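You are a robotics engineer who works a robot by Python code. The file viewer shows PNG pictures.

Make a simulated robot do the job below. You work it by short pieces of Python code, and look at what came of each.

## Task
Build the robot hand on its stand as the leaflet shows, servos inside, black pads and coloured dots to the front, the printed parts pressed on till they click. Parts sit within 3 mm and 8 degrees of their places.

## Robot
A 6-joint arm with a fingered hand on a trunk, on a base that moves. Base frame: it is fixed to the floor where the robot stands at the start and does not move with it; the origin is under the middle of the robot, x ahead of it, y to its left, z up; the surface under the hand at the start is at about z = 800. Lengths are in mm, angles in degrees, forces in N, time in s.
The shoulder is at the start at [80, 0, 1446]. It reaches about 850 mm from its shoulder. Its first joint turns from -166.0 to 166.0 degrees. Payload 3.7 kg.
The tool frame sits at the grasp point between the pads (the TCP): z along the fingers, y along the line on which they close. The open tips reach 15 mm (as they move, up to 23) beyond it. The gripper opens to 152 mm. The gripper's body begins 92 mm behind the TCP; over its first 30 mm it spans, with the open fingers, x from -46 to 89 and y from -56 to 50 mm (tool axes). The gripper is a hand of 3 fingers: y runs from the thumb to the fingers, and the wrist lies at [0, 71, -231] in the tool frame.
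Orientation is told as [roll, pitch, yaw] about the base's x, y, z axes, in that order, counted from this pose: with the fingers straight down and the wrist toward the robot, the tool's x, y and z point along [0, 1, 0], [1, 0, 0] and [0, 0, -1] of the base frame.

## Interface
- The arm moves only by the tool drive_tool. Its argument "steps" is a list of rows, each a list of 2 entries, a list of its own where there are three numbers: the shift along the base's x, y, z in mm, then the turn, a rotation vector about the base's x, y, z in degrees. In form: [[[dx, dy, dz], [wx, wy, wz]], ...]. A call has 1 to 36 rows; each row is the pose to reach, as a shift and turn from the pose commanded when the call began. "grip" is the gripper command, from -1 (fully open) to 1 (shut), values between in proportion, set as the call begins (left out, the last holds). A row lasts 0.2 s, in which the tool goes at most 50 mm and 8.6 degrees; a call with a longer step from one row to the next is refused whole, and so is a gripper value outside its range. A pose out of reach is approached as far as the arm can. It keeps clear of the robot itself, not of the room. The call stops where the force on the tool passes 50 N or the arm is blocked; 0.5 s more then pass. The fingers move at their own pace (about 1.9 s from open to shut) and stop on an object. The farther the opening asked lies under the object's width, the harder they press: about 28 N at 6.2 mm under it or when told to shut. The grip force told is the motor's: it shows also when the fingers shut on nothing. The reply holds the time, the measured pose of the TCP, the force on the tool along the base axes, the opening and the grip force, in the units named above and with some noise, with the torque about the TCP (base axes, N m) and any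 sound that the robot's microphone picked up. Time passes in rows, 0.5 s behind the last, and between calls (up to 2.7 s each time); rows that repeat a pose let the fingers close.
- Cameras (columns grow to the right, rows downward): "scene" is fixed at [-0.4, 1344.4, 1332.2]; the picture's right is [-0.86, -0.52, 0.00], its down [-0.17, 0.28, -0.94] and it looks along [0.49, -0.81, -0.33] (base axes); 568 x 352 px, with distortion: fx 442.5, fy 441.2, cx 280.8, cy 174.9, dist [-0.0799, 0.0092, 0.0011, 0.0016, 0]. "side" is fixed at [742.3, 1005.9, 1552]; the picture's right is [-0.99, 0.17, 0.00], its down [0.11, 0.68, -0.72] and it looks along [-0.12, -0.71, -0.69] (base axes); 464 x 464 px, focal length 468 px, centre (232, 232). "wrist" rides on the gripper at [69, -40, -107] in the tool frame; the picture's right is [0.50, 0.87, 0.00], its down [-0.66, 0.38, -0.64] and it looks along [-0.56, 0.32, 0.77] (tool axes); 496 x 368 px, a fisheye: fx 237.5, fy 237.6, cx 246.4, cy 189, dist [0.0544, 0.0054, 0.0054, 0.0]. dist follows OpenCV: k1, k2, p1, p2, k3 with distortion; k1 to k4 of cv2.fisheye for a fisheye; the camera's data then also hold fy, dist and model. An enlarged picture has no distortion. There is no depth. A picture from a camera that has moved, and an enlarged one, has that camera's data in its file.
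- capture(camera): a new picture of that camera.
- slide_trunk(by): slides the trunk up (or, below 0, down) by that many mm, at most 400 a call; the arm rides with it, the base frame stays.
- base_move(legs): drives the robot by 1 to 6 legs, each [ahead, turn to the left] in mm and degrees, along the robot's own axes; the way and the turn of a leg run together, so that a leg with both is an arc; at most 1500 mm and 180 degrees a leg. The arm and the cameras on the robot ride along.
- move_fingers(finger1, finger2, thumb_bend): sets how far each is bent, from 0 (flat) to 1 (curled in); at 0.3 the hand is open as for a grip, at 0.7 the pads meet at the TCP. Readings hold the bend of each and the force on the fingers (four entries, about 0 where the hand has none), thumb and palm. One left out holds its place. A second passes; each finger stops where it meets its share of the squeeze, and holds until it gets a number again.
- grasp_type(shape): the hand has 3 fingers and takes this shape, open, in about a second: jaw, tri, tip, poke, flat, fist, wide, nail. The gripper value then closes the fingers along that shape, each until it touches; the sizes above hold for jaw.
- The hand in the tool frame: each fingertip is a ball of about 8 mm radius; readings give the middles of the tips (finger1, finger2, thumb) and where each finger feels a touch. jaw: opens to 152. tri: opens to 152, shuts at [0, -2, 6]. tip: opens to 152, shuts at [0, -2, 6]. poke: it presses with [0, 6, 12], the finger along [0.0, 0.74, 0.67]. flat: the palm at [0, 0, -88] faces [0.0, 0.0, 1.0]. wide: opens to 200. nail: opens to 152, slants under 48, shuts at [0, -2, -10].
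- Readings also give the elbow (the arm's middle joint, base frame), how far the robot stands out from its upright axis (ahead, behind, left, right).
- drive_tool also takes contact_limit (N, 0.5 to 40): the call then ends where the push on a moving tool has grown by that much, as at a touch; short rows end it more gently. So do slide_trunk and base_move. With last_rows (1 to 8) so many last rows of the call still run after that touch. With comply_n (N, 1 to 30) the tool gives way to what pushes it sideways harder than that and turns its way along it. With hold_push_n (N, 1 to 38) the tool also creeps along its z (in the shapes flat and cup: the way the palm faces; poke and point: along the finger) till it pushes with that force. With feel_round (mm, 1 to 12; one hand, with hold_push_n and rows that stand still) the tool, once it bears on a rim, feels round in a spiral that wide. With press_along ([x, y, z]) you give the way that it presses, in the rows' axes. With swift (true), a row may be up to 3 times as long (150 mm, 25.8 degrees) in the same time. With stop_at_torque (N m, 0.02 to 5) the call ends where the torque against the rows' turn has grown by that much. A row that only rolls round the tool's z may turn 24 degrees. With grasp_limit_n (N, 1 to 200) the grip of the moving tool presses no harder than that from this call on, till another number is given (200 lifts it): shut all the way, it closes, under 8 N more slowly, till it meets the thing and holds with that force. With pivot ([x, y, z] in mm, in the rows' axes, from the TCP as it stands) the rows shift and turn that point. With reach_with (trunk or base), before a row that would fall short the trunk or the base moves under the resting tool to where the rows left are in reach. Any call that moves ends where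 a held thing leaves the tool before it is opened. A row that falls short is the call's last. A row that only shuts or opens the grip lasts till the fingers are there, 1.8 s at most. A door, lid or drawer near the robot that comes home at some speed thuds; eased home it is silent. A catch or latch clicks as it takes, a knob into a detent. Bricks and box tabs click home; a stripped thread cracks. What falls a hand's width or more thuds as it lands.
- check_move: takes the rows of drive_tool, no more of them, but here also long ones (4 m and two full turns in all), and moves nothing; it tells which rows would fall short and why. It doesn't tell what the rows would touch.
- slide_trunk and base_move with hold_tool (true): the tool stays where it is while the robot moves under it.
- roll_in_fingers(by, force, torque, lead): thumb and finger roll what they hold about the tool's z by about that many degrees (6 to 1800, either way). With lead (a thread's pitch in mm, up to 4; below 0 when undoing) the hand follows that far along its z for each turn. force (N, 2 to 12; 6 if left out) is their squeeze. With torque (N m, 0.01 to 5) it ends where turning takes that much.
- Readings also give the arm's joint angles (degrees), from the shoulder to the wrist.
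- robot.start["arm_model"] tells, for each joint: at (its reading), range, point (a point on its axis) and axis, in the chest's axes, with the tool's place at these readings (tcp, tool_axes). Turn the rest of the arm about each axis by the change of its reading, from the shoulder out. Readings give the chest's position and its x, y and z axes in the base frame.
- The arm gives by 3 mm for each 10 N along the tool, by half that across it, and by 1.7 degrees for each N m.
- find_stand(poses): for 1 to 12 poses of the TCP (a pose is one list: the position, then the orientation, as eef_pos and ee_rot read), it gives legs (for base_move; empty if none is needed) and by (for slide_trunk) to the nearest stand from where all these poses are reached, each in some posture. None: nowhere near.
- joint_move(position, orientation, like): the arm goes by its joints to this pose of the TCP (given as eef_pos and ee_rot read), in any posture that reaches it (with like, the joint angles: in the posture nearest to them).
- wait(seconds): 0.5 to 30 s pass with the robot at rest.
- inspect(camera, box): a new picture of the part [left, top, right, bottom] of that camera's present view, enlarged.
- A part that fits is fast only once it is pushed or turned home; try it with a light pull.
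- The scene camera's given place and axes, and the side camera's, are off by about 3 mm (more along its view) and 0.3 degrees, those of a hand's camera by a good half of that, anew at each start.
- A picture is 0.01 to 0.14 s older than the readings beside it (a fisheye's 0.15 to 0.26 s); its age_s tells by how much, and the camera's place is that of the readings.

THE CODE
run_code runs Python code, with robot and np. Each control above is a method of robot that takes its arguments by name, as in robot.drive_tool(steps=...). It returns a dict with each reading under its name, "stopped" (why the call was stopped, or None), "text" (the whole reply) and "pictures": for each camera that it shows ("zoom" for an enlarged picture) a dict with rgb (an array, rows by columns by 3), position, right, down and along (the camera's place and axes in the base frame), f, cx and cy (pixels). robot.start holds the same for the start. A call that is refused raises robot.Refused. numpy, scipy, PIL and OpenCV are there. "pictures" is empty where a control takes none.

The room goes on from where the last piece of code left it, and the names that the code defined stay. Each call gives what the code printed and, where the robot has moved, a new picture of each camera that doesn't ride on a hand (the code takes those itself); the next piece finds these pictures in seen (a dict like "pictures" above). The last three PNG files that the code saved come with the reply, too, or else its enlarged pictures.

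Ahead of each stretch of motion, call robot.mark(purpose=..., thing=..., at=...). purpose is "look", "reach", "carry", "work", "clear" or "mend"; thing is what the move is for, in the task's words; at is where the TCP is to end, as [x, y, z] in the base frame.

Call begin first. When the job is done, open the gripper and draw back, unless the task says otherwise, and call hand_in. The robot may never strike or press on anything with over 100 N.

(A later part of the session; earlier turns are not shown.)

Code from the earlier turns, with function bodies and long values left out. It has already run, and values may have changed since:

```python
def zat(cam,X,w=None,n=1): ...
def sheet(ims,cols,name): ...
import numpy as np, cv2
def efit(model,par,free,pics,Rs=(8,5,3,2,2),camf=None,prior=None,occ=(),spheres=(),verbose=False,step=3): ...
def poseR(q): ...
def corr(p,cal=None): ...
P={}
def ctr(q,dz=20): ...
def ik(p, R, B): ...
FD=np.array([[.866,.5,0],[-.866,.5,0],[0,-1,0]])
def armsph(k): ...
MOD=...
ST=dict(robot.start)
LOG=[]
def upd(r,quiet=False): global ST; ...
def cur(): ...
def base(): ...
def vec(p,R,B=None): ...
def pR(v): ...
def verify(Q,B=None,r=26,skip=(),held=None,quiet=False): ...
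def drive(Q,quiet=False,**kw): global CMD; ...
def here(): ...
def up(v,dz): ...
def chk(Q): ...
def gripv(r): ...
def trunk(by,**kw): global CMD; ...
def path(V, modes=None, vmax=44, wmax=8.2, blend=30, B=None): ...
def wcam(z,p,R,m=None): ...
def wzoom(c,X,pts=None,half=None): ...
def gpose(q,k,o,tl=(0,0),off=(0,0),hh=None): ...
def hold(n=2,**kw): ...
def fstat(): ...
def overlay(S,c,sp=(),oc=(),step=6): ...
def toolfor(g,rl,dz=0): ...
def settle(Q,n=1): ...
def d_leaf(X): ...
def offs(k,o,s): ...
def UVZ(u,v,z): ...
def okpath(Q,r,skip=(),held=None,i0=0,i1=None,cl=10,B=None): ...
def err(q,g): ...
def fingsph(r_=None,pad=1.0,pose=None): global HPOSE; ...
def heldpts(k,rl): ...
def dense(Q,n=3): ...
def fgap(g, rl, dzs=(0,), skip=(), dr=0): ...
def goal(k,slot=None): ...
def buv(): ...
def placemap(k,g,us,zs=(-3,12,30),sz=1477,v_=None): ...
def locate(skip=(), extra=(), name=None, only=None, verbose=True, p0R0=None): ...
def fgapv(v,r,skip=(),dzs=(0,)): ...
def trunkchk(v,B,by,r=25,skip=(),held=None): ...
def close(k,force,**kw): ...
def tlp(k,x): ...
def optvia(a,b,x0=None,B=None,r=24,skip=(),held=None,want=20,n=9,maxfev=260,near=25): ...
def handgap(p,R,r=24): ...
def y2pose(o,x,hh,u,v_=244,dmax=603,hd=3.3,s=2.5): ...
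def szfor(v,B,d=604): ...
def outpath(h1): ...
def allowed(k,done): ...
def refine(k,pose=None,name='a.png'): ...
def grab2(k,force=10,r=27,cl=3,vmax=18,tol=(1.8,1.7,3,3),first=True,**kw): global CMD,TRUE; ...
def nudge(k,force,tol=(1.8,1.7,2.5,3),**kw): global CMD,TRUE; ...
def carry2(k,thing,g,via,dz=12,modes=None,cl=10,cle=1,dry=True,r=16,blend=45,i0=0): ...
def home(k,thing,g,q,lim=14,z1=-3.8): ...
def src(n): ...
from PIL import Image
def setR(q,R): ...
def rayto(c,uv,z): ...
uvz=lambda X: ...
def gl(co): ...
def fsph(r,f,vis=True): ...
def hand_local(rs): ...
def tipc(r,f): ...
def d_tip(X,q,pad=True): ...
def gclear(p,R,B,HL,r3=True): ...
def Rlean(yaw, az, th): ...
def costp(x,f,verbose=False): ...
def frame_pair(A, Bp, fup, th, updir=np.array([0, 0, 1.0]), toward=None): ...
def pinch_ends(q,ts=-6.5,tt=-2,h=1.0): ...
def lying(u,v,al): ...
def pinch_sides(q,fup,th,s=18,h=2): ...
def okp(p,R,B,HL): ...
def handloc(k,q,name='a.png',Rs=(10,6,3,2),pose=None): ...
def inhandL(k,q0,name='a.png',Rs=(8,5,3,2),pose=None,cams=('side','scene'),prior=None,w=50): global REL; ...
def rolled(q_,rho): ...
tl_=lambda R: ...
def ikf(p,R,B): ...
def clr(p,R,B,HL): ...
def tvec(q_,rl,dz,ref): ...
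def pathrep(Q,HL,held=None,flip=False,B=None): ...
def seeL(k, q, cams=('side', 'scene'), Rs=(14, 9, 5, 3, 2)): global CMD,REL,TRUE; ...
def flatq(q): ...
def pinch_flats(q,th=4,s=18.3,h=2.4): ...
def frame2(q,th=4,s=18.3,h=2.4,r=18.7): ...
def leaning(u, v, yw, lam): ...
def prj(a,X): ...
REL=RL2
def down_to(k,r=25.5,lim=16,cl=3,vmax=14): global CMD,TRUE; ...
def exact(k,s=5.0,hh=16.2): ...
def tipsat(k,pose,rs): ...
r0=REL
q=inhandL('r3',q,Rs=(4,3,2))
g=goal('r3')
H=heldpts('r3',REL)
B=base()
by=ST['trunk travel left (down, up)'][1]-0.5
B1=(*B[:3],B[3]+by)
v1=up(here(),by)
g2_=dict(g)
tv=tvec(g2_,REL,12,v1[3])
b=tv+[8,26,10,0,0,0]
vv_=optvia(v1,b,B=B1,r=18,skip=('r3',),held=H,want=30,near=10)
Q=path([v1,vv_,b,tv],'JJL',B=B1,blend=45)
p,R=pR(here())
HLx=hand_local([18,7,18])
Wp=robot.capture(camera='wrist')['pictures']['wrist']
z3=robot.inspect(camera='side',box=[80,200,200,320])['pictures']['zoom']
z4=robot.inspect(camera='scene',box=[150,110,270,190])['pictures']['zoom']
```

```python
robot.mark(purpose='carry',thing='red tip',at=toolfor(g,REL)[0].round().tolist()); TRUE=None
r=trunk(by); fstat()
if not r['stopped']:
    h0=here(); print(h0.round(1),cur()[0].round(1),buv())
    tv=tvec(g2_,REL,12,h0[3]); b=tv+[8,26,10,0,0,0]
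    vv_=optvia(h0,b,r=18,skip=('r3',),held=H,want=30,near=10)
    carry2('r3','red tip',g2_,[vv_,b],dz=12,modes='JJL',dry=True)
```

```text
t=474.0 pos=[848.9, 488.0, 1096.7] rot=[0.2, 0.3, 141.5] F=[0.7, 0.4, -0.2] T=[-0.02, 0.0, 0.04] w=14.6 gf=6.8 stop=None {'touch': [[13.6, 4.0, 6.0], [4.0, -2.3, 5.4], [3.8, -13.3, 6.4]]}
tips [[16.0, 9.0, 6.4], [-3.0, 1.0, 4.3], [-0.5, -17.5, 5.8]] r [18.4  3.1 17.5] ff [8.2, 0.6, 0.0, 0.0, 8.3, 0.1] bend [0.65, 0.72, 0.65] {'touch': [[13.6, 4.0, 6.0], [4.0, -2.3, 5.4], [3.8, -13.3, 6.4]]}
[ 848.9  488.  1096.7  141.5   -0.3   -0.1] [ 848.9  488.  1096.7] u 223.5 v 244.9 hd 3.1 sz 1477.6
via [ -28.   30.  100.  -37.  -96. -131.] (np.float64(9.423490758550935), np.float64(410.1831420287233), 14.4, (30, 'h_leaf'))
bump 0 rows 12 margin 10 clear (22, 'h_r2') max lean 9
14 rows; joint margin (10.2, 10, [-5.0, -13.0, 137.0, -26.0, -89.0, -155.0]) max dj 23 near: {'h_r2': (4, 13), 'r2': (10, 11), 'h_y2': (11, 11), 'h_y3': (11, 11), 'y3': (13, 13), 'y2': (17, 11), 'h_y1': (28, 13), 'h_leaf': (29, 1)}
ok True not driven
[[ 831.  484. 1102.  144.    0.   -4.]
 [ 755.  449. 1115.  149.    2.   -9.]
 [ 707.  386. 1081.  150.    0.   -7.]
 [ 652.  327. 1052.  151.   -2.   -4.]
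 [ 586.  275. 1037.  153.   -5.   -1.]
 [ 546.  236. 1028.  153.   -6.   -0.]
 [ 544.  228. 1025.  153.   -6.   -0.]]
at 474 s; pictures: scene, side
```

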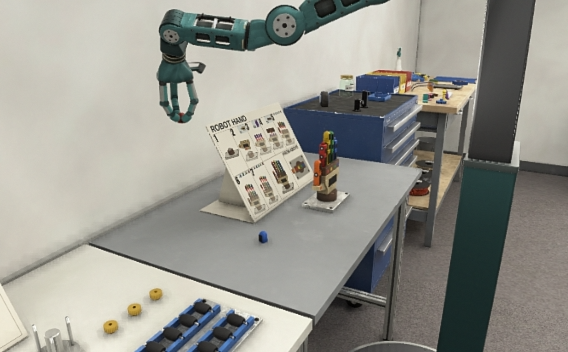

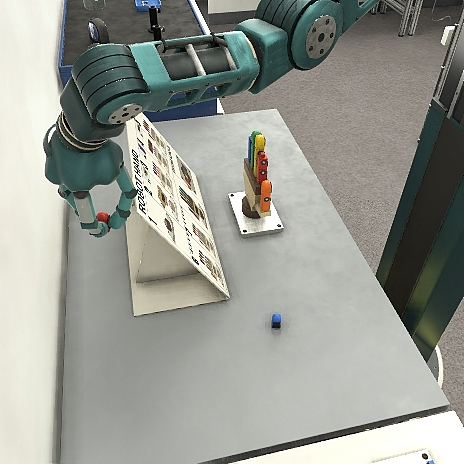

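```python
pp,RR=cur(); TRUE=(pp,RR); X=pp+RR@REL[0]; q0=setR(dict(q,x=X[0],y=X[1],z=X[2]),RR@REL[1])
W=robot.capture(camera='wrist')['pictures']['wrist']; sp=fingsph(ST,1,(pp,RR))
zw=wcam(wzoom(wcam(W,pp,RR),None,MOD['r3'](q0)),pp,RR); zw['rs']=max(1,zw['f']/520)
ps=[corr(zat(c,ctr(q0,14),w=55,n=2)) for c in ('side','scene')]
sheet([overlay(MOD['r3'](q0),a,sp,()) for a in [zw]+ps],3,'a.png'); print(q0['tx'],q0['ty'])
```

```text
5.105850245298456 -1.069133238200232
at 474 s; pictures: a.png
```

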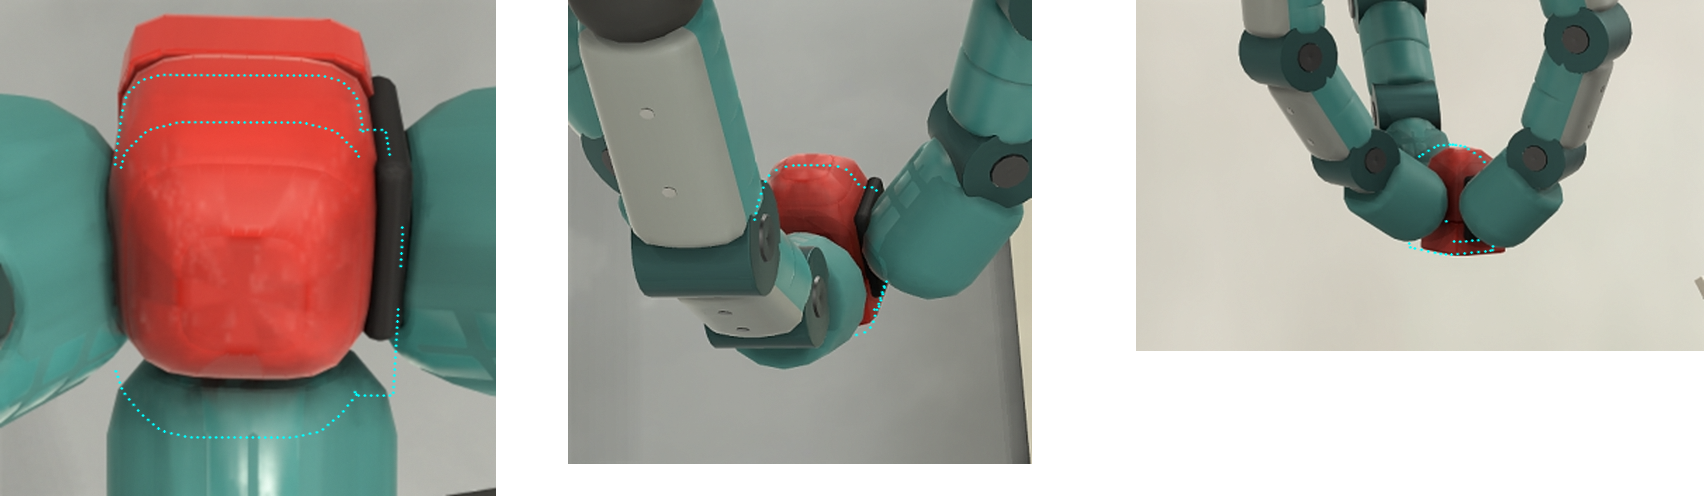

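```python
Rq=poseR(q0); X=ctr(q0,0)+Rq[:,1]*4; q1=dict(q0,x=X[0],y=X[1],z=X[2])
q=inhandL('r3',q1,Rs=(10,7,4,2.5,2)); print(q['tx'],q['ty'],REL[0].round(1))
Tc=np.array(ST['touch'],float)@RR.T+pp; print('touch in part',((Tc-ctr(q,0))@poseR(q)).round(1).tolist())
print(LOG[-1] if False else len(LOG), type(LOG[-1]))
```

```text
moved [-0.2 -0.  -0.7] turned (part axes) [-0.1 -0.3 -1.6] q [  0.21   0.9  585.  ]
tips in part [[16.3, -3.2, 13.9], [0.2, -16.3, 14.8], [-14.9, -5.2, 14.5]]
5.277938565346821 -0.8300628438656023 [ 9.9 -6.1 20.7]
touch in part [[10.7, -3.0, 14.4], [0.6, -8.5, 14.5], [-9.2, -3.4, 14.0]]
243 <class 'dict'>
at 474 s; pictures: a.png
```

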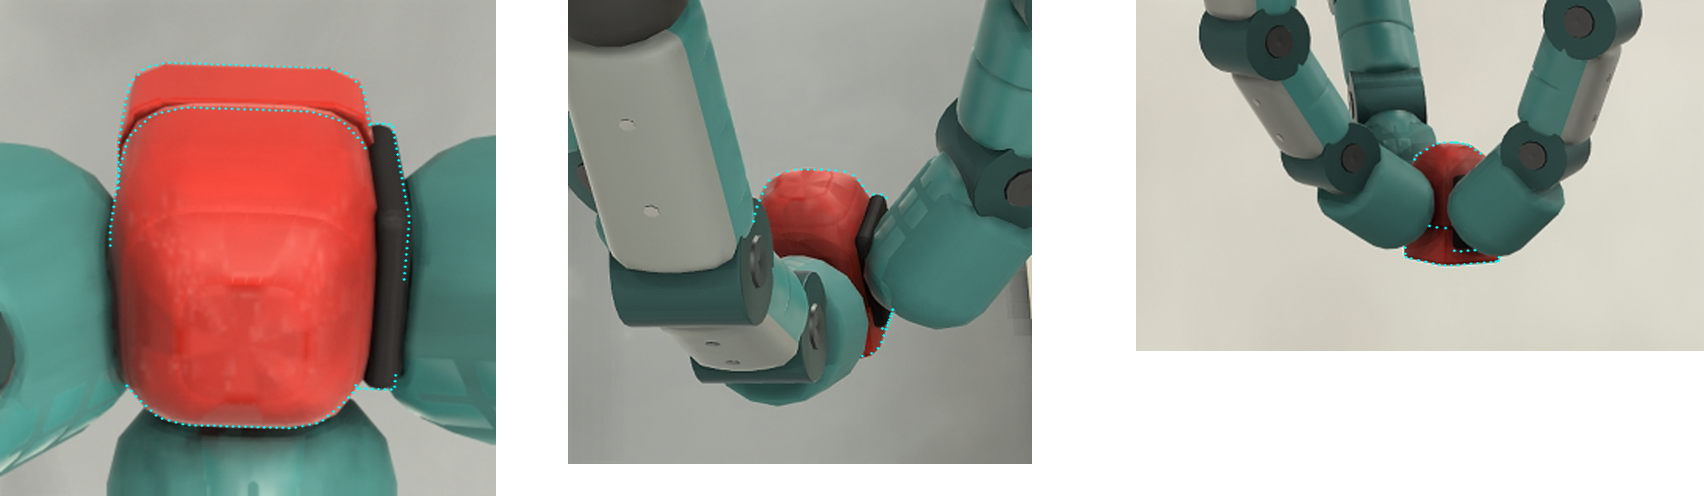

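```python
for e_ in LOG:
    if 'fingertips' in e_ and e_.get('time',0)>150 and max(e_.get('finger forces',[0]))>1:
        Tt=np.array(e_['fingertips']); ff=e_['finger forces']
        print(e_['time'],[round(float(t@d),1) for t,d in zip(Tt,FD)],[ff[0],ff[1],ff[4]],'gf',e_.get('gripper_force'),'w',e_.get('gripper_width'),'z',round(e_['eef_pos'][2]),'Fz',e_['force'][2],e_.get('heard') or '')
Image.new('RGB',(8,8)).save('d.png')
```

```text
162.0 [14.1, 17.8, 17.4] [3.2, 5.0, 4.5] gf 5.0 w 18.3 z 833 Fz -0.4 
163.2 [14.1, 17.8, 17.4] [3.3, 5.5, 4.7] gf 4.9 w 18.4 z 856 Fz -0.5 
165.5 [14.1, 17.8, 17.4] [2.9, 5.1, 4.8] gf 4.8 w 18.4 z 919 Fz -0.6 
168.7 [13.9, 17.8, 17.4] [2.9, 5.0, 4.5] gf 4.5 w 18.4 z 917 Fz 0.4 
171.8 [13.9, 17.8, 17.4] [3.0, 5.6, 4.9] gf 4.9 w 18.9 z 974 Fz -0.2 
173.2 [13.9, 17.8, 17.4] [3.0, 4.9, 4.2] gf 4.9 w 18.1 z 971 Fz -0.2 
174.8 [12.6, 17.8, 16.5] [5.0, 7.5, 6.8] gf 6.6 w 18.6 z 960 Fz 3.5 snap
176.2 [12.6, 17.8, 17.6] [4.3, 7.1, 5.7] gf 7.2 w 18.1 z 960 Fz -2.9 
187.7 [19.5, 11.1, 16.5] [3.5, 3.1, 3.3] gf 6.7 w 18.6 z 844 Fz 0.2 
194.4 [18.1, 9.8, 15.2] [8.8, 5.4, 7.8] gf 9.7 w 18.6 z 984 Fz 0.2 
195.7 [18.1, 9.8, 15.2] [9.7, 5.2, 8.5] gf 7.0 w 18.8 z 983 Fz -0.4 
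197.8 [18.1, 9.8, 15.2] [11.0, 5.9, 8.8] gf 9.6 w 18.8 z 970 Fz 7.9 snap
199.1 [18.1, 9.8, 15.2] [8.4, 4.8, 7.4] gf 9.8 w 17.3 z 974 Fz -4.0 
209.8 [15.9, 17.8, 12.8] [9.1, 10.1, 7.7] gf 12.1 w 18.2 z 835 Fz 0.1 
210.3 [15.1, 17.8, 12.8] [9.5, 10.7, 8.2] gf 11.9 w 18.2 z 835 Fz 0.5 
212.2 [15.1, 17.8, 12.8] [9.8, 10.8, 8.2] gf 12.1 w 18.1 z 937 Fz -0.6 
216.5 [15.1, 17.8, 12.8] [9.5, 11.8, 8.3] gf 12.2 w 17.7 z 976 Fz -0.7 
217.8 [15.1, 17.8, 12.8] [9.7, 11.9, 8.0] gf 11.9 w 17.6 z 973 Fz 0.3 
219.9 [15.6, 17.8, 12.8] [12.1, 12.5, 8.3] gf 12.3 w 18.5 z 962 Fz 5.4 snap
221.2 [15.6, 17.8, 12.8] [10.1, 11.1, 7.3] gf 12.4 w 18.5 z 962 Fz -4.8 
237.3 [12.4, 20.2, 20.1] [2.6, 3.1, 2.2] gf 5.5 w 21.9 z 837 Fz -0.3 
240.6 [12.4, 18.2, 18.2] [2.9, 4.6, 3.8] gf 4.8 w 20.5 z 916 Fz -0.1 
243.9 [12.4, 18.2, 18.2] [3.3, 4.5, 3.8] gf 4.8 w 20.5 z 916 Fz 0.2 
247.6 [12.6, 18.2, 18.2] [3.0, 4.6, 3.4] gf 4.9 w 20.6 z 977 Fz -0.3 
248.9 [12.6, 18.2, 18.2] [3.0, 4.5, 3.4] gf 4.6 w 20.5 z 974 Fz 0.5 
250.5 [11.5, 18.5, 17.7] [4.5, 6.7, 6.9] gf 6.9 w 21.5 z 963 Fz 3.9 snap
251.8 [12.7, 18.4, 17.7] [4.6, 5.8, 4.1] gf 7.0 w 21.2 z 965 Fz -3.0 
266.4 [20.1, 14.5, 12.9] [6.4, 5.7, 5.4] gf 7.8 w 14.6 z 824 Fz -0.4 
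266.9 [20.1, 14.5, 12.9] [7.3, 6.5, 6.1] gf 7.5 w 14.6 z 825 Fz 0.5 
268.3 [20.1, 14.5, 12.9] [7.7, 7.0, 5.7] gf 8.1 w 13.9 z 895 Fz -0.4 
272.0 [18.8, 14.5, 12.9] [8.1, 7.4, 5.0] gf 8.1 w 14.5 z 915 Fz -0.2 
274.1 [18.8, 15.2, 12.9] [8.5, 7.9, 4.0] gf 8.6 w 15.2 z 916 Fz -0.8 
278.6 [19.2, 15.2, 12.9] [8.5, 8.2, 3.4] gf 8.0 w 15.2 z 1009 Fz 0.0 
279.7 [19.2, 15.2, 12.9] [8.4, 8.1, 3.5] gf 8.2 w 14.7 z 1010 Fz 0.4 
281.8 [19.2, 15.2, 13.5] [9.5, 9.4, 3.5] gf 8.0 w 16.2 z 997 Fz 6.9 snap
283.1 [19.2, 15.2, 13.1] [8.2, 7.8, 2.8] gf 8.0 w 15.4 z 1000 Fz -4.9 
290.9 [18.8, 15.2, 13.4] [11.3, 10.0, 7.3] gf 10.9 w 17.6 z 828 Fz -0.4 
291.4 [18.8, 15.2, 13.4] [11.4, 10.2, 7.4] gf 11.1 w 17.6 z 828 Fz -0.6 
298.1 [18.8, 15.2, 13.4] [13.0, 10.9, 5.6] gf 11.2 w 16.4 z 1006 Fz 0.4 
299.2 [18.8, 15.2, 13.4] [12.9, 11.2, 5.4] gf 11.2 w 15.7 z 1006 Fz -0.6 
301.3 [18.8, 15.2, 13.4] [14.6, 12.3, 5.4] gf 10.9 w 16.6 z 993 Fz 7.4 snap
302.6 [18.8, 15.2, 13.4] [12.0, 10.8, 3.9] gf 11.3 w 17.0 z 995 Fz -4.8 
314.0 [16.7, 17.0, 11.9] [11.4, 11.2, 7.5] gf 10.9 w 14.2 z 828 Fz 0.5 
314.5 [16.7, 17.0, 11.9] [11.4, 11.3, 7.5] gf 11.0 w 14.1 z 828 Fz 1.6 
317.4 [16.7, 17.2, 11.9] [11.5, 12.3, 7.4] gf 10.6 w 13.5 z 1012 Fz 0.2 
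321.5 [16.7, 17.2, 13.1] [11.3, 12.2, 5.7] gf 10.9 w 13.9 z 1003 Fz 0.6 
322.6 [16.7, 17.5, 13.1] [12.2, 13.1, 6.0] gf 10.8 w 14.2 z 998 Fz -0.2 
324.7 [16.7, 17.5, 13.1] [14.9, 12.8, 6.4] gf 11.6 w 14.8 z 989 Fz 6.7 snap
326.0 [16.7, 17.5, 13.1] [12.5, 11.7, 5.1] gf 11.0 w 14.3 z 990 Fz -4.0 
334.3 [18.9, 12.3, 19.9] [1.5, 1.8, 1.1] gf 7.6 w 14.7 z 827 Fz -0.1 
334.8 [17.6, 9.9, 17.6] [7.0, 5.4, 7.0] gf 7.6 w 16.4 z 827 Fz 1.2 
337.7 [16.0, 9.9, 17.6] [8.9, 3.8, 8.4] gf 7.2 w 16.5 z 1008 Fz -0.8 
339.0 [15.9, 12.0, 16.1] [8.8, 3.2, 8.6] gf 8.0 w 16.5 z 1003 Fz 0.3 
341.5 [15.8, 10.0, 16.1] [12.2, 5.2, 11.8] gf 11.2 w 16.7 z 993 Fz 1.9 snap
342.8 [15.8, 10.2, 16.1] [10.6, 4.3, 10.2] gf 10.3 w 15.6 z 994 Fz -2.1 
352.7 [17.8, 16.9, 14.3] [12.0, 10.5, 8.5] gf 11.6 w 14.5 z 825 Fz -1.0 
353.2 [17.8, 16.1, 14.3] [12.3, 11.0, 8.5] gf 10.7 w 15.0 z 825 Fz -0.5 
360.9 [17.8, 16.1, 13.3] [14.0, 12.0, 6.0] gf 10.5 w 14.2 z 962 Fz -0.1 
363.0 [17.3, 16.1, 13.3] [13.2, 11.6, 5.8] gf 11.5 w 14.5 z 958 Fz -0.3 
365.2 [17.3, 16.1, 13.3] [13.2, 12.1, 5.0] gf 10.9 w 14.4 z 952 Fz -1.7 
366.5 [17.1, 16.1, 13.3] [14.4, 13.6, 6.7] gf 12.1 w 14.6 z 947 Fz 7.0 snap
367.8 [17.5, 16.1, 13.3] [12.4, 11.9, 5.7] gf 11.3 w 14.6 z 949 Fz -3.0 
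374.3 [14.0, 20.0, 16.7] [1.3, 0.6, 0.6] gf 3.0 w 15.0 z 824 Fz 0.9 
374.8 [10.9, 18.7, 15.5] [5.3, 6.0, 6.0] gf 6.2 w 15.8 z 824 Fz -0.8 
381.3 [12.9, 18.7, 15.5] [3.6, 6.9, 6.4] gf 6.0 w 15.2 z 1033 Fz -0.3 
383.4 [11.4, 18.8, 15.0] [6.6, 10.1, 10.2] gf 9.3 w 16.4 z 1022 Fz 6.9 snap
384.7 [12.0, 18.4, 15.9] [2.7, 7.3, 7.1] gf 6.4 w 16.7 z 1022 Fz -1.8 
386.0 [12.4, 18.4, 15.1] [4.6, 8.6, 8.4] gf 9.4 w 15.0 z 1023 Fz -4.4 
394.3 [18.2, 17.7, 9.7] [9.3, 9.3, 6.3] gf 8.6 w 11.9 z 826 Fz 1.4 
394.8 [18.2, 17.7, 9.7] [9.0, 9.2, 6.2] gf 9.1 w 12.3 z 826 Fz 0.6 
398.3 [18.2, 16.8, 9.7] [9.8, 10.5, 4.4] gf 8.7 w 11.4 z 1031 Fz 0.3 
399.4 [18.2, 16.6, 9.8] [10.5, 11.1, 3.9] gf 9.0 w 11.3 z 1030 Fz -1.0 
401.5 [18.1, 15.8, 9.8] [12.8, 12.2, 4.6] gf 8.9 w 12.7 z 1017 Fz 10.9 snap
402.8 [18.1, 15.8, 9.8] [10.2, 10.6, 3.8] gf 9.2 w 12.4 z 1018 Fz -0.5 
404.1 [18.1, 15.8, 9.8] [9.9, 10.1, 3.6] gf 8.7 w 12.3 z 1020 Fz -4.7 
417.0 [20.2, 15.4, 9.2] [7.1, 6.9, 4.2] gf 8.2 w 13.9 z 824 Fz -0.4 
417.5 [20.2, 15.4, 9.2] [7.5, 7.3, 4.1] gf 8.4 w 13.8 z 824 Fz -0.2 
418.6 [20.9, 15.4, 9.2] [8.1, 8.1, 4.0] gf 8.1 w 14.5 z 860 Fz 0.5 
437.3 [23.0, 25.0, 6.7] [1.6, 1.7, 0.1] gf 1.4 w 12.2 z 830 Fz 0.2 
438.1 [23.0, 25.0, 6.7] [1.5, 1.8, 0.0] gf 2.1 w 12.1 z 830 Fz -0.5 
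438.9 [23.0, 25.0, 6.7] [1.5, 1.8, 0.0] gf 0.9 w 12.1 z 830 Fz -0.2 
440.5 [23.0, 25.0, 6.7] [1.5, 1.6, 0.1] gf 1.6 w 12.1 z 842 Fz -0.3 
449.9 [17.8, 19.5, 10.0] [2.7, 2.7, 0.0] gf 2.0 w 10.7 z 818 Fz 0.2 
450.4 [17.8, 19.5, 10.0] [4.0, 4.0, 0.0] gf 4.4 w 9.9 z 818 Fz -0.4 
453.6 [18.1, 19.5, 10.0] [3.8, 3.8, 0.0] gf 4.0 w 9.8 z 844 Fz 1.4 
456.0 [18.1, 19.5, 10.0] [4.4, 4.5, 0.0] gf 4.7 w 9.8 z 830 Fz 1.2 
466.4 [19.0, 11.8, 18.0] [5.4, 1.5, 5.6] gf 6.1 w 16.8 z 822 Fz 0.4 
466.9 [19.1, 9.9, 19.2] [1.6, 2.2, 1.8] gf 3.3 w 18.4 z 822 Fz 0.7 
467.6 [18.4, 7.3, 17.6] [6.8, 3.3, 6.8] gf 6.4 w 13.6 z 822 Fz 0.1 
468.1 [18.4, 7.3, 17.6] [6.9, 3.3, 7.0] gf 6.6 w 13.8 z 822 Fz 0.1 
470.1 [18.4, 7.0, 18.2] [8.5, 2.3, 8.5] gf 6.2 w 13.1 z 822 Fz 0.2 
474.0 [18.4, 3.1, 17.5] [8.2, 0.6, 8.3] gf 6.8 w 14.6 z 1097 Fz -0.2
at 474 s; pictures: d.png
```

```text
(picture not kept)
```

```python
r0=REL; CMD=cur()
r=hold(1,grip=0.947,grasp_limit_n=6,quiet=True); fstat(); print(r['time'],r['stopped'])
TRUE=cur()
if not r['stopped']:
    q=inhandL('r3',q,Rs=(5,3,2)); print('slip',(REL[0]-r0[0]).round(2))
```

```text
tips [[16.0, 9.0, 6.4], [-3.0, 1.0, 4.3], [-0.5, -17.5, 5.8]] r [18.4  3.1 17.5] ff [6.2, 0.2, 0.0, 0.0, 6.2, 0.0] bend [0.65, 0.72, 0.65] {'touch': [[12.5, 3.8, 6.2], None, [3.4, -12.7, 5.9]]}
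474.7 None
moved [ 0.2 -0.4  0.5] turned (part axes) [ 0.9  1.  -0.7] q [  0.25   0.86 592.  ]
tips in part [[16.3, -3.2, 14.2], [0.4, -16.4, 15.0], [-14.8, -5.6, 14.3]]
slip [ 0.21 -0.38  0.  ]
at 475 s; pictures: scene, side, a.png
```

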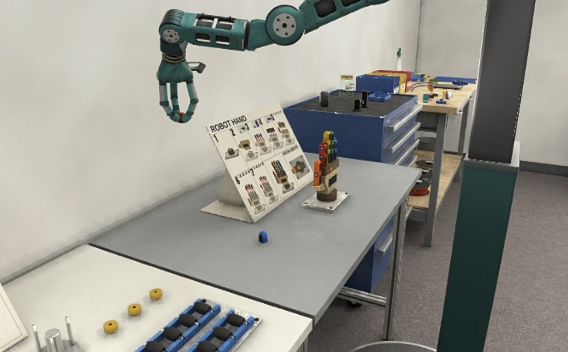

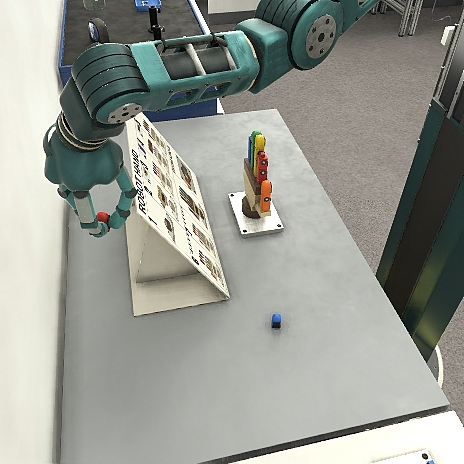

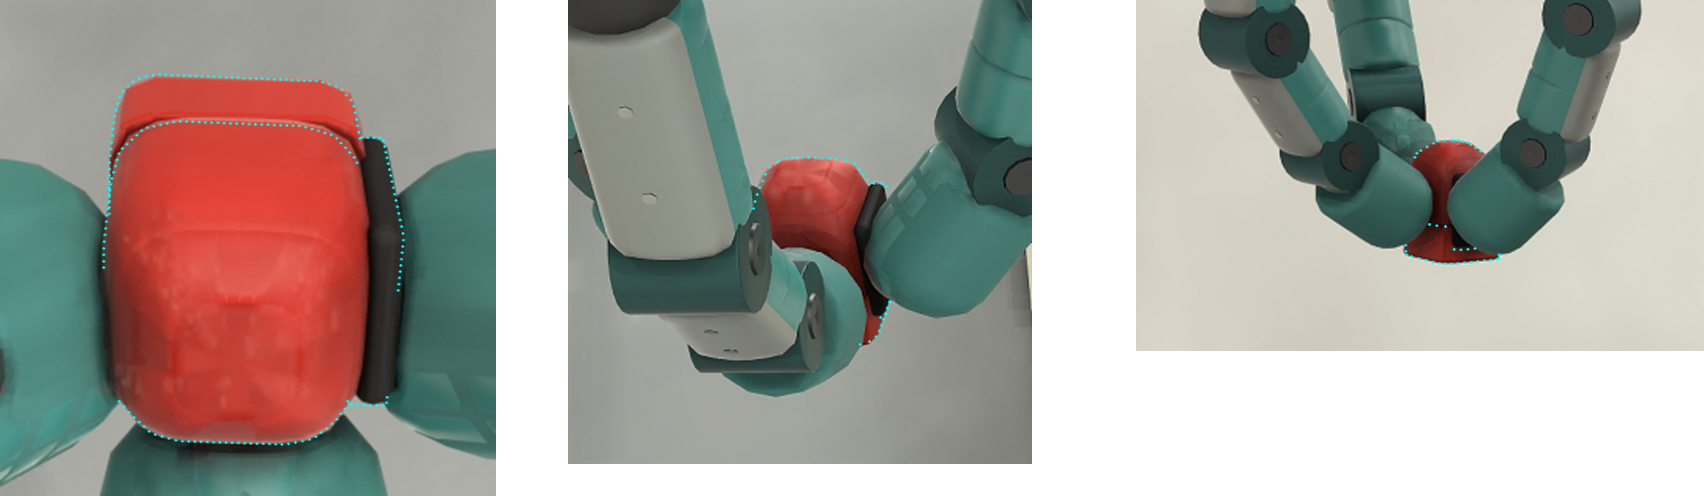

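```python
B=base(); h0=here(); H=heldpts('r3',REL); best=[]
for (u,v) in ((660,500),(670,480),(650,520),(680,470),(660,440),(640,410),(690,490)):
    for yw in (172,182,192):
        X=UVZ(u,v,800.1); gq=dict(x=X[0],y=X[1],z=X[2],yaw=yw,tx=0,ty=0); tv=tvec(gq,REL,7,h0[3])
        m=ik(*toolfor(gq,REL,-3),B)['mg']; p3,R3=gpose(dict(P['r3'],**gq),'r3',-30,(0,0),offs('r3',-30,3),16); m3=ik(p3-[0,0,3],R3,B)['mg']
        if min(m,m3)<4: continue
        D=np.linspace(h0,tv,16)[1:]; mm,w=verify(D,B,r=19,skip=('r3',),held=H,quiet=True)
        print((u,v,yw),'mg',round(m),round(m3),'path mg',round(mm if np.isscalar(mm) else mm[0]),{a:b[0] for a,b in w.items() if b[0]<40},'len',round(np.linalg.norm((tv-h0)[:3])))
Image.new('RGB',(8,8)).save('d.png')
```

```text
(670, 480, 192) mg 7 21 path mg 14 {'leaf': 25, 'b3': 20, 'h_leaf': 35} len 346
(680, 470, 192) mg 7 21 path mg 14 {'leaf': 21, 'b3': 31, 'h_leaf': 34} len 338
(660, 440, 172) mg 9 28 path mg 17 {'leaf': 11, 'b3': 17, 'h_leaf': 29} len 345
(660, 440, 182) mg 20 36 path mg 22 {'leaf': 14, 'b3': 20, 'h_leaf': 29} len 346
(660, 440, 192) mg 30 44 path mg 23 {'leaf': 18, 'b3': 25, 'h_leaf': 29} len 348
(640, 410, 172) mg 33 44 path mg 23 {'leaf': -11, 'b3': 29, 'h_leaf': 12} len 357
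(640, 410, 182) mg 43 50 path mg 24 {'leaf': -6, 'b3': 20, 'h_leaf': 13} len 359
(640, 410, 192) mg 53 51 path mg 25 {'leaf': 1, 'b3': 12, 'h_leaf': 14} len 361
at 475 s; pictures: d.png
```

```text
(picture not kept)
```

```python
X=UVZ(672,455,800.1); gq=dict(x=X[0],y=X[1],z=X[2],yaw=192,tx=0,ty=0); tv=tvec(gq,REL,6,h0[3])
Q=np.array([h0+(tv-h0)*f for f in (0.09,0.225,0.365,0.505,0.645,0.78,0.895,0.97,1.0)])
print(np.linalg.norm(np.diff(np.vstack([h0,Q])[:,:3],axis=0),axis=1).round())
if okpath(Q[:-1],19,skip=('r3',),held=H,cl=8) and chk(Q).startswith('every'):
    robot.mark(purpose='mend',thing='red tip',at=toolfor(gq,REL)[0].round().tolist())
    r=drive(Q,grasp_limit_n=3.5); fstat()
    if not r['stopped']:
        dz=cur()[0][2]-toolfor(gq,REL)[0][2]; print('reads above',round(dz,1)); n=int(np.ceil((dz+2.5)/2.5))
        r=drive(np.array([up(here(),-d) for d in np.linspace(0,dz+2.5,n+1)[1:]]),contact_limit=1.5,quiet=True); print(r['stopped'],r['force'],r['eef_pos']); fstat()
        if max(ST['finger forces'])>1: q=seeL('r3',q,Rs=(12,8,5,3,2))
```

```text
[31. 46. 48. 48. 48. 46. 39. 26. 10.]
8 rows; joint margin (24.4, 0, [-26.0, 52.0, 46.0, -37.0, -82.0, -115.0]) max dj 7 near: {'leaf': (25, 3)}
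t=477.0 pos=[638.0, 504.1, 826.1] rot=[4.3, 1.6, 164.4] F=[0.1, -0.1, 0.0] T=[0.0, 0.0, 0.0] w=13.2 gf=3.2 stop=None {'touch': [[13.0, 4.1, 7.8], None, [2.5, -12.2, 7.4]], "joints allow a turn about the tool's z of": [30.0, -40.0]}
tips [[15.2, 8.9, 7.3], [-3.0, 1.0, 4.3], [-0.4, -18.4, 7.2]] r [17.6  3.1 18.4] ff [3.9, 0.1, 0.0, 0.1, 3.9, 0.0] bend [0.64, 0.72, 0.65] {'touch': [[13.0, 4.1, 7.8], None, [2.5, -12.2, 7.4]]}
reads above 6.4
TEXT: time: 478.5 | eef_pos: [640.9, 503.5, 821.1] | ee_rot: [4.3, 1.6, 164.4] | force: [-0.8, 0.5, -0.1] | ft_torque: [0.0, 0.0, -0.01] | gripper_width: 14.0 | gripper_force: 3.0 | shape: jaw | bend: [0.64, 0.72, 0.65] | finger forces: [4.4, 0.1, 0.1, 0.0, 4.3, 0.1] | fingertips: [[16.1, 9.1, 6.1], [-3.0, 1.0, 4.3], [0.0, -18.3, 6.1]] | touch: [[12.8, 4.1, 6.5], -, [2.6, -13.0, 5.9]] | joint angles: [-41.8, 23.6, 0.0, 44.4, -45.9, -57.5, -99.2] | 
stopped in row 4: the force on the tool changed by as much as was asked; the commanded pose now lies on the row's line, as far along as the tool got [-0.8, 0.5, -0.1] [640.9, 503.5, 821.1]
tips [[16.1, 9.1, 6.1], [-3.0, 1.0, 4.3], [0.0, -18.3, 6.1]] r [18.5  3.1 18.3] ff [4.4, 0.1, 0.1, 0.0, 4.3, 0.1] bend [0.64, 0.72, 0.65] {'touch': [[12.8, 4.1, 6.5], None, [2.6, -13.0, 5.9]]}
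in hand moved [-0.2 -0.9  2.1] [-1.7 -1.3  0.7] [  0.17   0.91 538.  ]
hand off reading [-1.2 -0.9 -1.6] [  0.     0.91 105.  ]
part centre uvz [670.6 450.4 815.9] axes [[-0.99, -0.16, 0.02], [0.16, -0.99, -0.03], [0.03, -0.03, 1.0]]
at 479 s; pictures: scene, side, a.png
```

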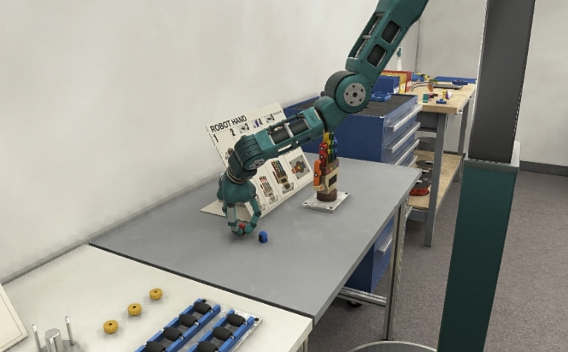

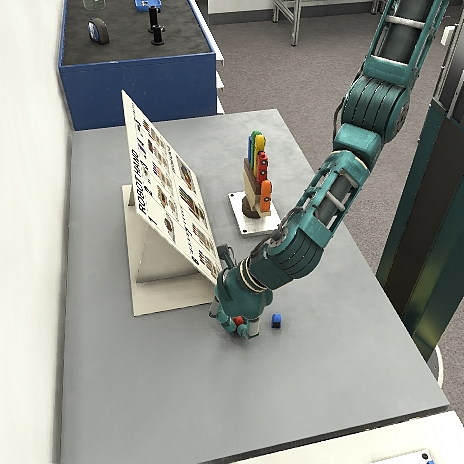

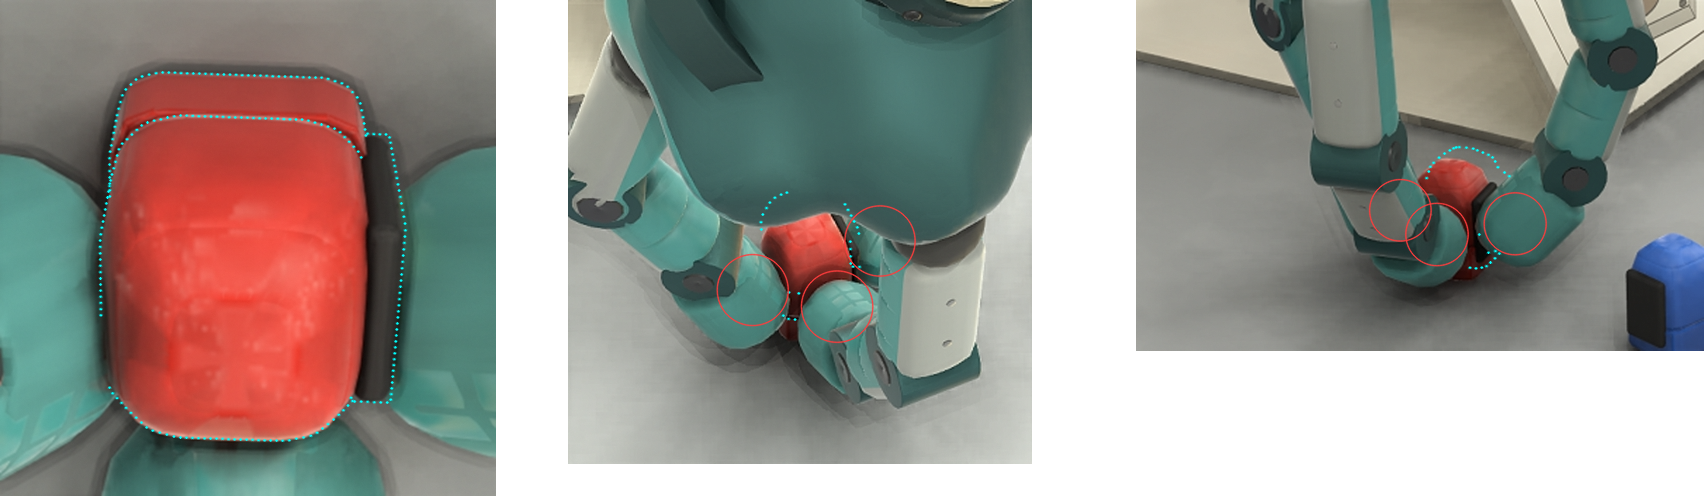

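```python
hold(1,grip=gripv(25.5),grasp_limit_n=9,quiet=True); fstat()
X=ctr(q,0); P['r3'].update(x=X[0],y=X[1]+2,z=800.1,yaw=192.,tx=0,ty=0)
sp=fingsph(ST,2.5); ps=[corr(zat(c,ctr(P['r3'],14),w=50,n=3)) for c in ('side','scene')]
for c in ps: c['rs']=c['f']/3500
q_=efit(MOD['r3'],dict(P['r3']),['x','y','yaw'],ps,Rs=(10,7,5,3,2),spheres=sp); print(err(q_,P['r3'])); P['r3'].update(q_)
sheet([overlay(MOD['r3'](q_),a,sp,()) for a in ps],2,'c.png')
pp,RR,L=locate(name='b.png'); q2=refine('r3',(pp,RR))
```

```text
tips [[23.5, 12.9, 7.0], [-20.3, 11.7, 6.3], [0.3, -25.7, 6.5]] r [26.8 23.4 25.7] ff [0.0, 0.0, 0.0, 0.0, 0.0, 0.1] bend [0.61, 0.62, 0.61] {}
err x=0.5 y=0.7 dz=0.0 yaw=0.2 tilt=0.0,0.0 q=[  0.18   0.9  282.  ]
locate d [ 1.5   1.83 -1.31  0.07  0.    0.04] true [639.5 505.7 819.9] r3:0.03
43 err x=0.0 y=-0.4 dz=1.2 yaw=0.2 tilt=0.0,0.0 q=[  0.13   0.96 501.  ]
43 err x=0.0 y=-0.4 dz=1.2 yaw=0.2 tilt=0.0,0.0 q=[  0.14   0.97 501.  ]
43 err x=0.0 y=-0.4 dz=1.2 yaw=0.2 tilt=0.0,0.0 q=[  0.14   0.97 501.  ]
at 480 s; pictures: scene, side, c.png, b.png, a.png
```

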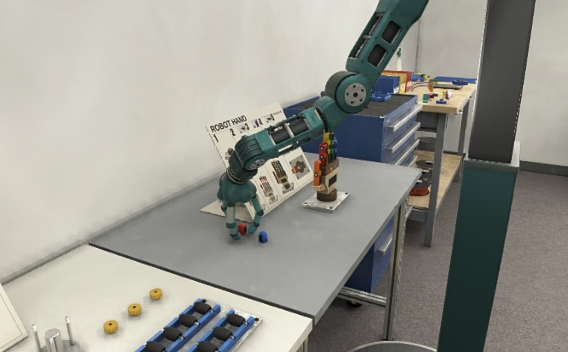

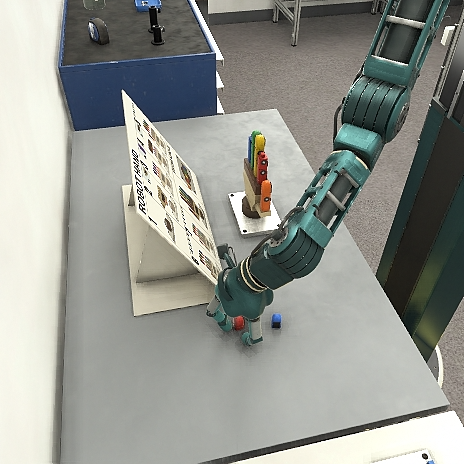

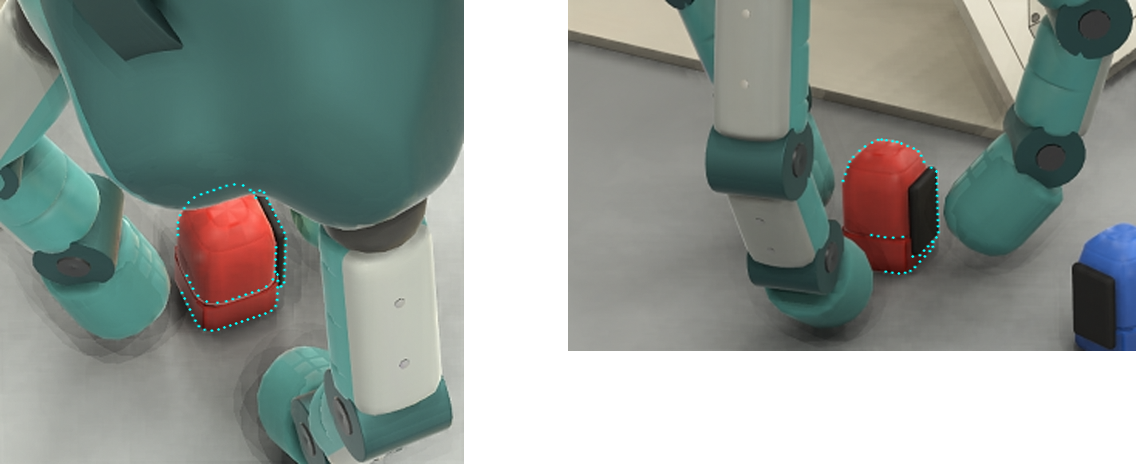

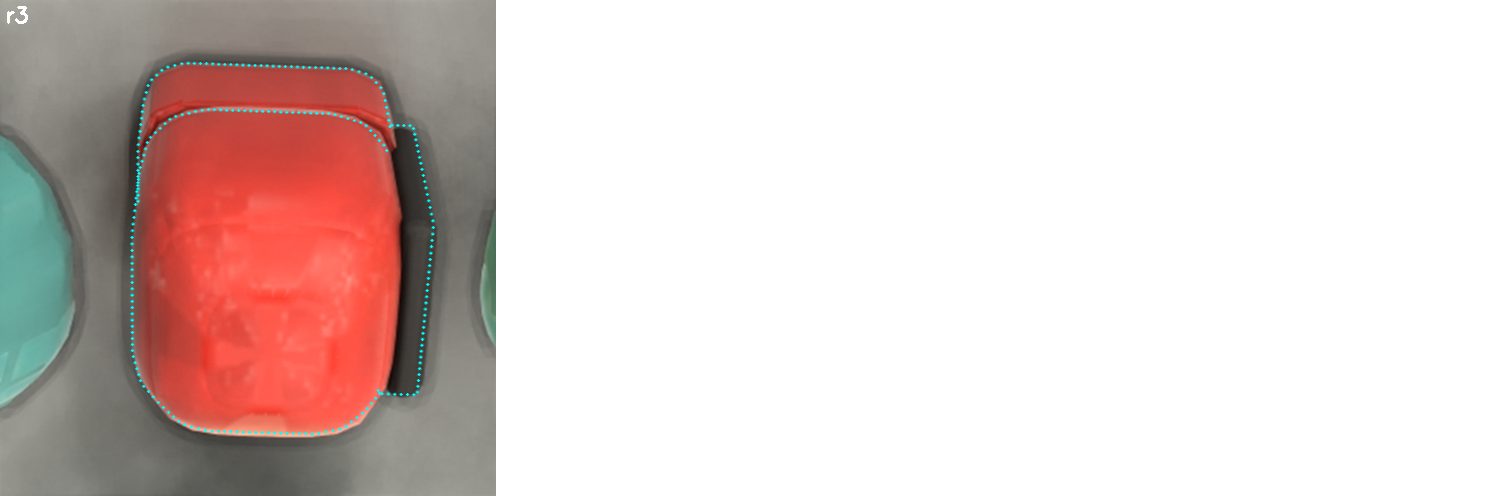

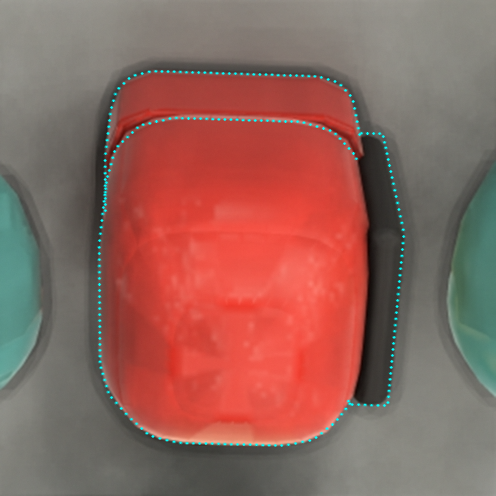

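```python
CMD=TRUE=(pp,RR); tg=exact('r3',s=3.9,hh=16.3); print((tg-here()).round(1))
Q=settle(path([here(),tg],vmax=6,wmax=3),2); print(min(fgapv(v_,25.5).get('r3',99) for v_ in dense(np.vstack([here(),Q]),3)))
if okpath(Q,26,skip=('r3',),cl=3):
    r=drive(Q,quiet=True)
    pp,RR,L=locate(); CMD=TRUE=(pp,RR); print((vec(pp,RR)-tg).round(1)); Lc=np.array(tipsat('r3',TRUE,[18,12,18])); print(Lc)
    if 4.3<(Lc[0,1]+Lc[2,1])/2<6 and 14.5<Lc[:,2].mean()<18.2 and abs((Lc[0,0]+Lc[2,0])/2-0.8)<1.4:
        q=close('r3',9)
```

```text
[  2.6 -10.8   2.5  -2.2   4.5   0.4]
4.6
6 rows; joint margin (25.3, 0, [-41.0, 22.0, 47.0, -45.0, -57.0, -100.0]) max dj 4 near: {'b3': (24, 0)}
locate d [-0.5   2.8  -0.06  0.06 -0.05  0.06] true [642.5 495.4 822.3] r3:0.04 b3:0.07
[ 0.4  0.5 -0.1  0.2  0.  -0.2]
[[ 15.8   4.8  16.2]
 [  0.3 -16.3  16.2]
 [-15.3   4.7  16.3]]
tips [[15.7, 9.0, 5.8], [-8.2, 5.0, 6.6], [0.6, -18.0, 5.8]] r [18.1  9.6 18. ] ff [5.6, 3.9, 0.1, 0.1, 5.3, 0.1] bend [0.65, 0.7, 0.65] {'touch': [[12.5, 4.0, 6.8], [-3.5, 0.8, 6.1], [3.4, -12.9, 6.5]]}
in hand: err x=0.5 y=-1.1 dz=0.6 yaw=2.0 tilt=1.5,0.7 q=[  0.15   0.9  502.  ] scores [21. 18. 17. 12. 12.]
rel [ 4.5 -3.1 21.7]
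at 483 s; pictures: scene, side, a.png
```

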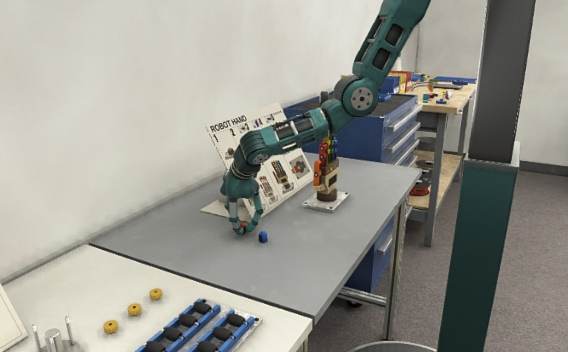

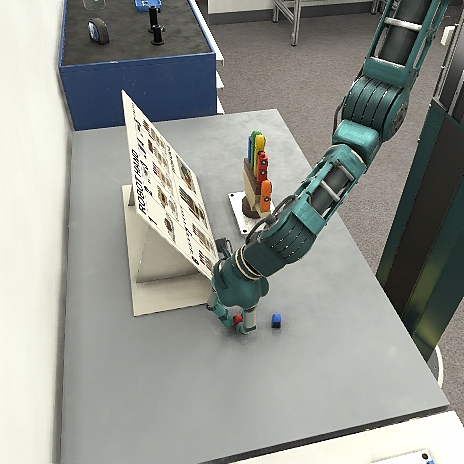

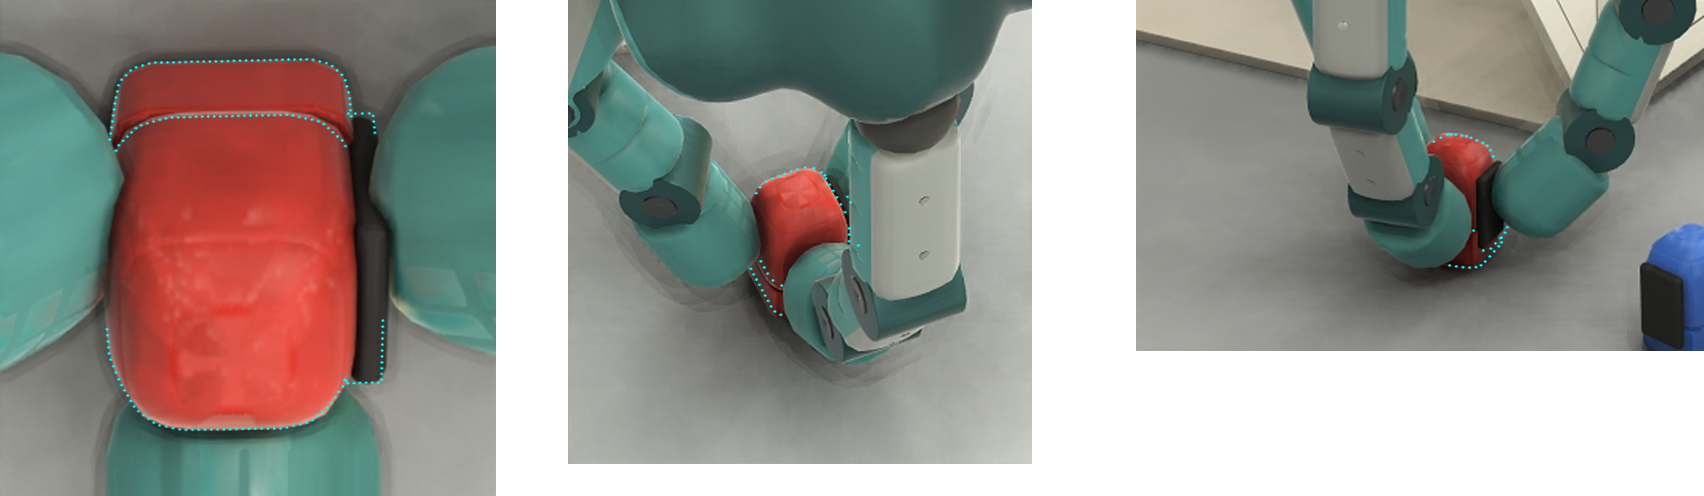

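```python
r0=REL
r=robot.move_fingers(finger1=0.674,finger2=0.69,thumb_bend=0.674); upd(r,True); fstat(); print(r['gripper_force'])
q=inhandL('r3',q,Rs=(4,3,2)); print('slip',(REL[0]-r0[0]).round(2),q['tx'],q['ty'])
```

```text
tips [[20.0, 12.4, 7.7], [-9.7, 6.2, 7.0], [0.5, -13.1, 5.8]] r [23.5 11.5 13.1] ff [4.3, 1.2, 0.0, 0.0, 5.1, 0.0] bend [0.61, 0.68, 0.67] {'touch': [[16.1, 6.9, 7.2], [-3.4, 4.1, 7.4], [4.6, -7.9, 7.2]]}
5.9
moved [-0.7 -0.3 -0.6] turned (part axes) [1.7 1.9 4.5] q [  0.09   0.91 534.  ]
tips in part [[20.5, 3.4, 15.1], [-2.1, -16.9, 15.3], [-11.6, 2.7, 16.2]]
slip [0.45 0.6  0.65] 0.354139411097271 -1.6066966586832199
at 484 s; pictures: scene, side, a.png
```

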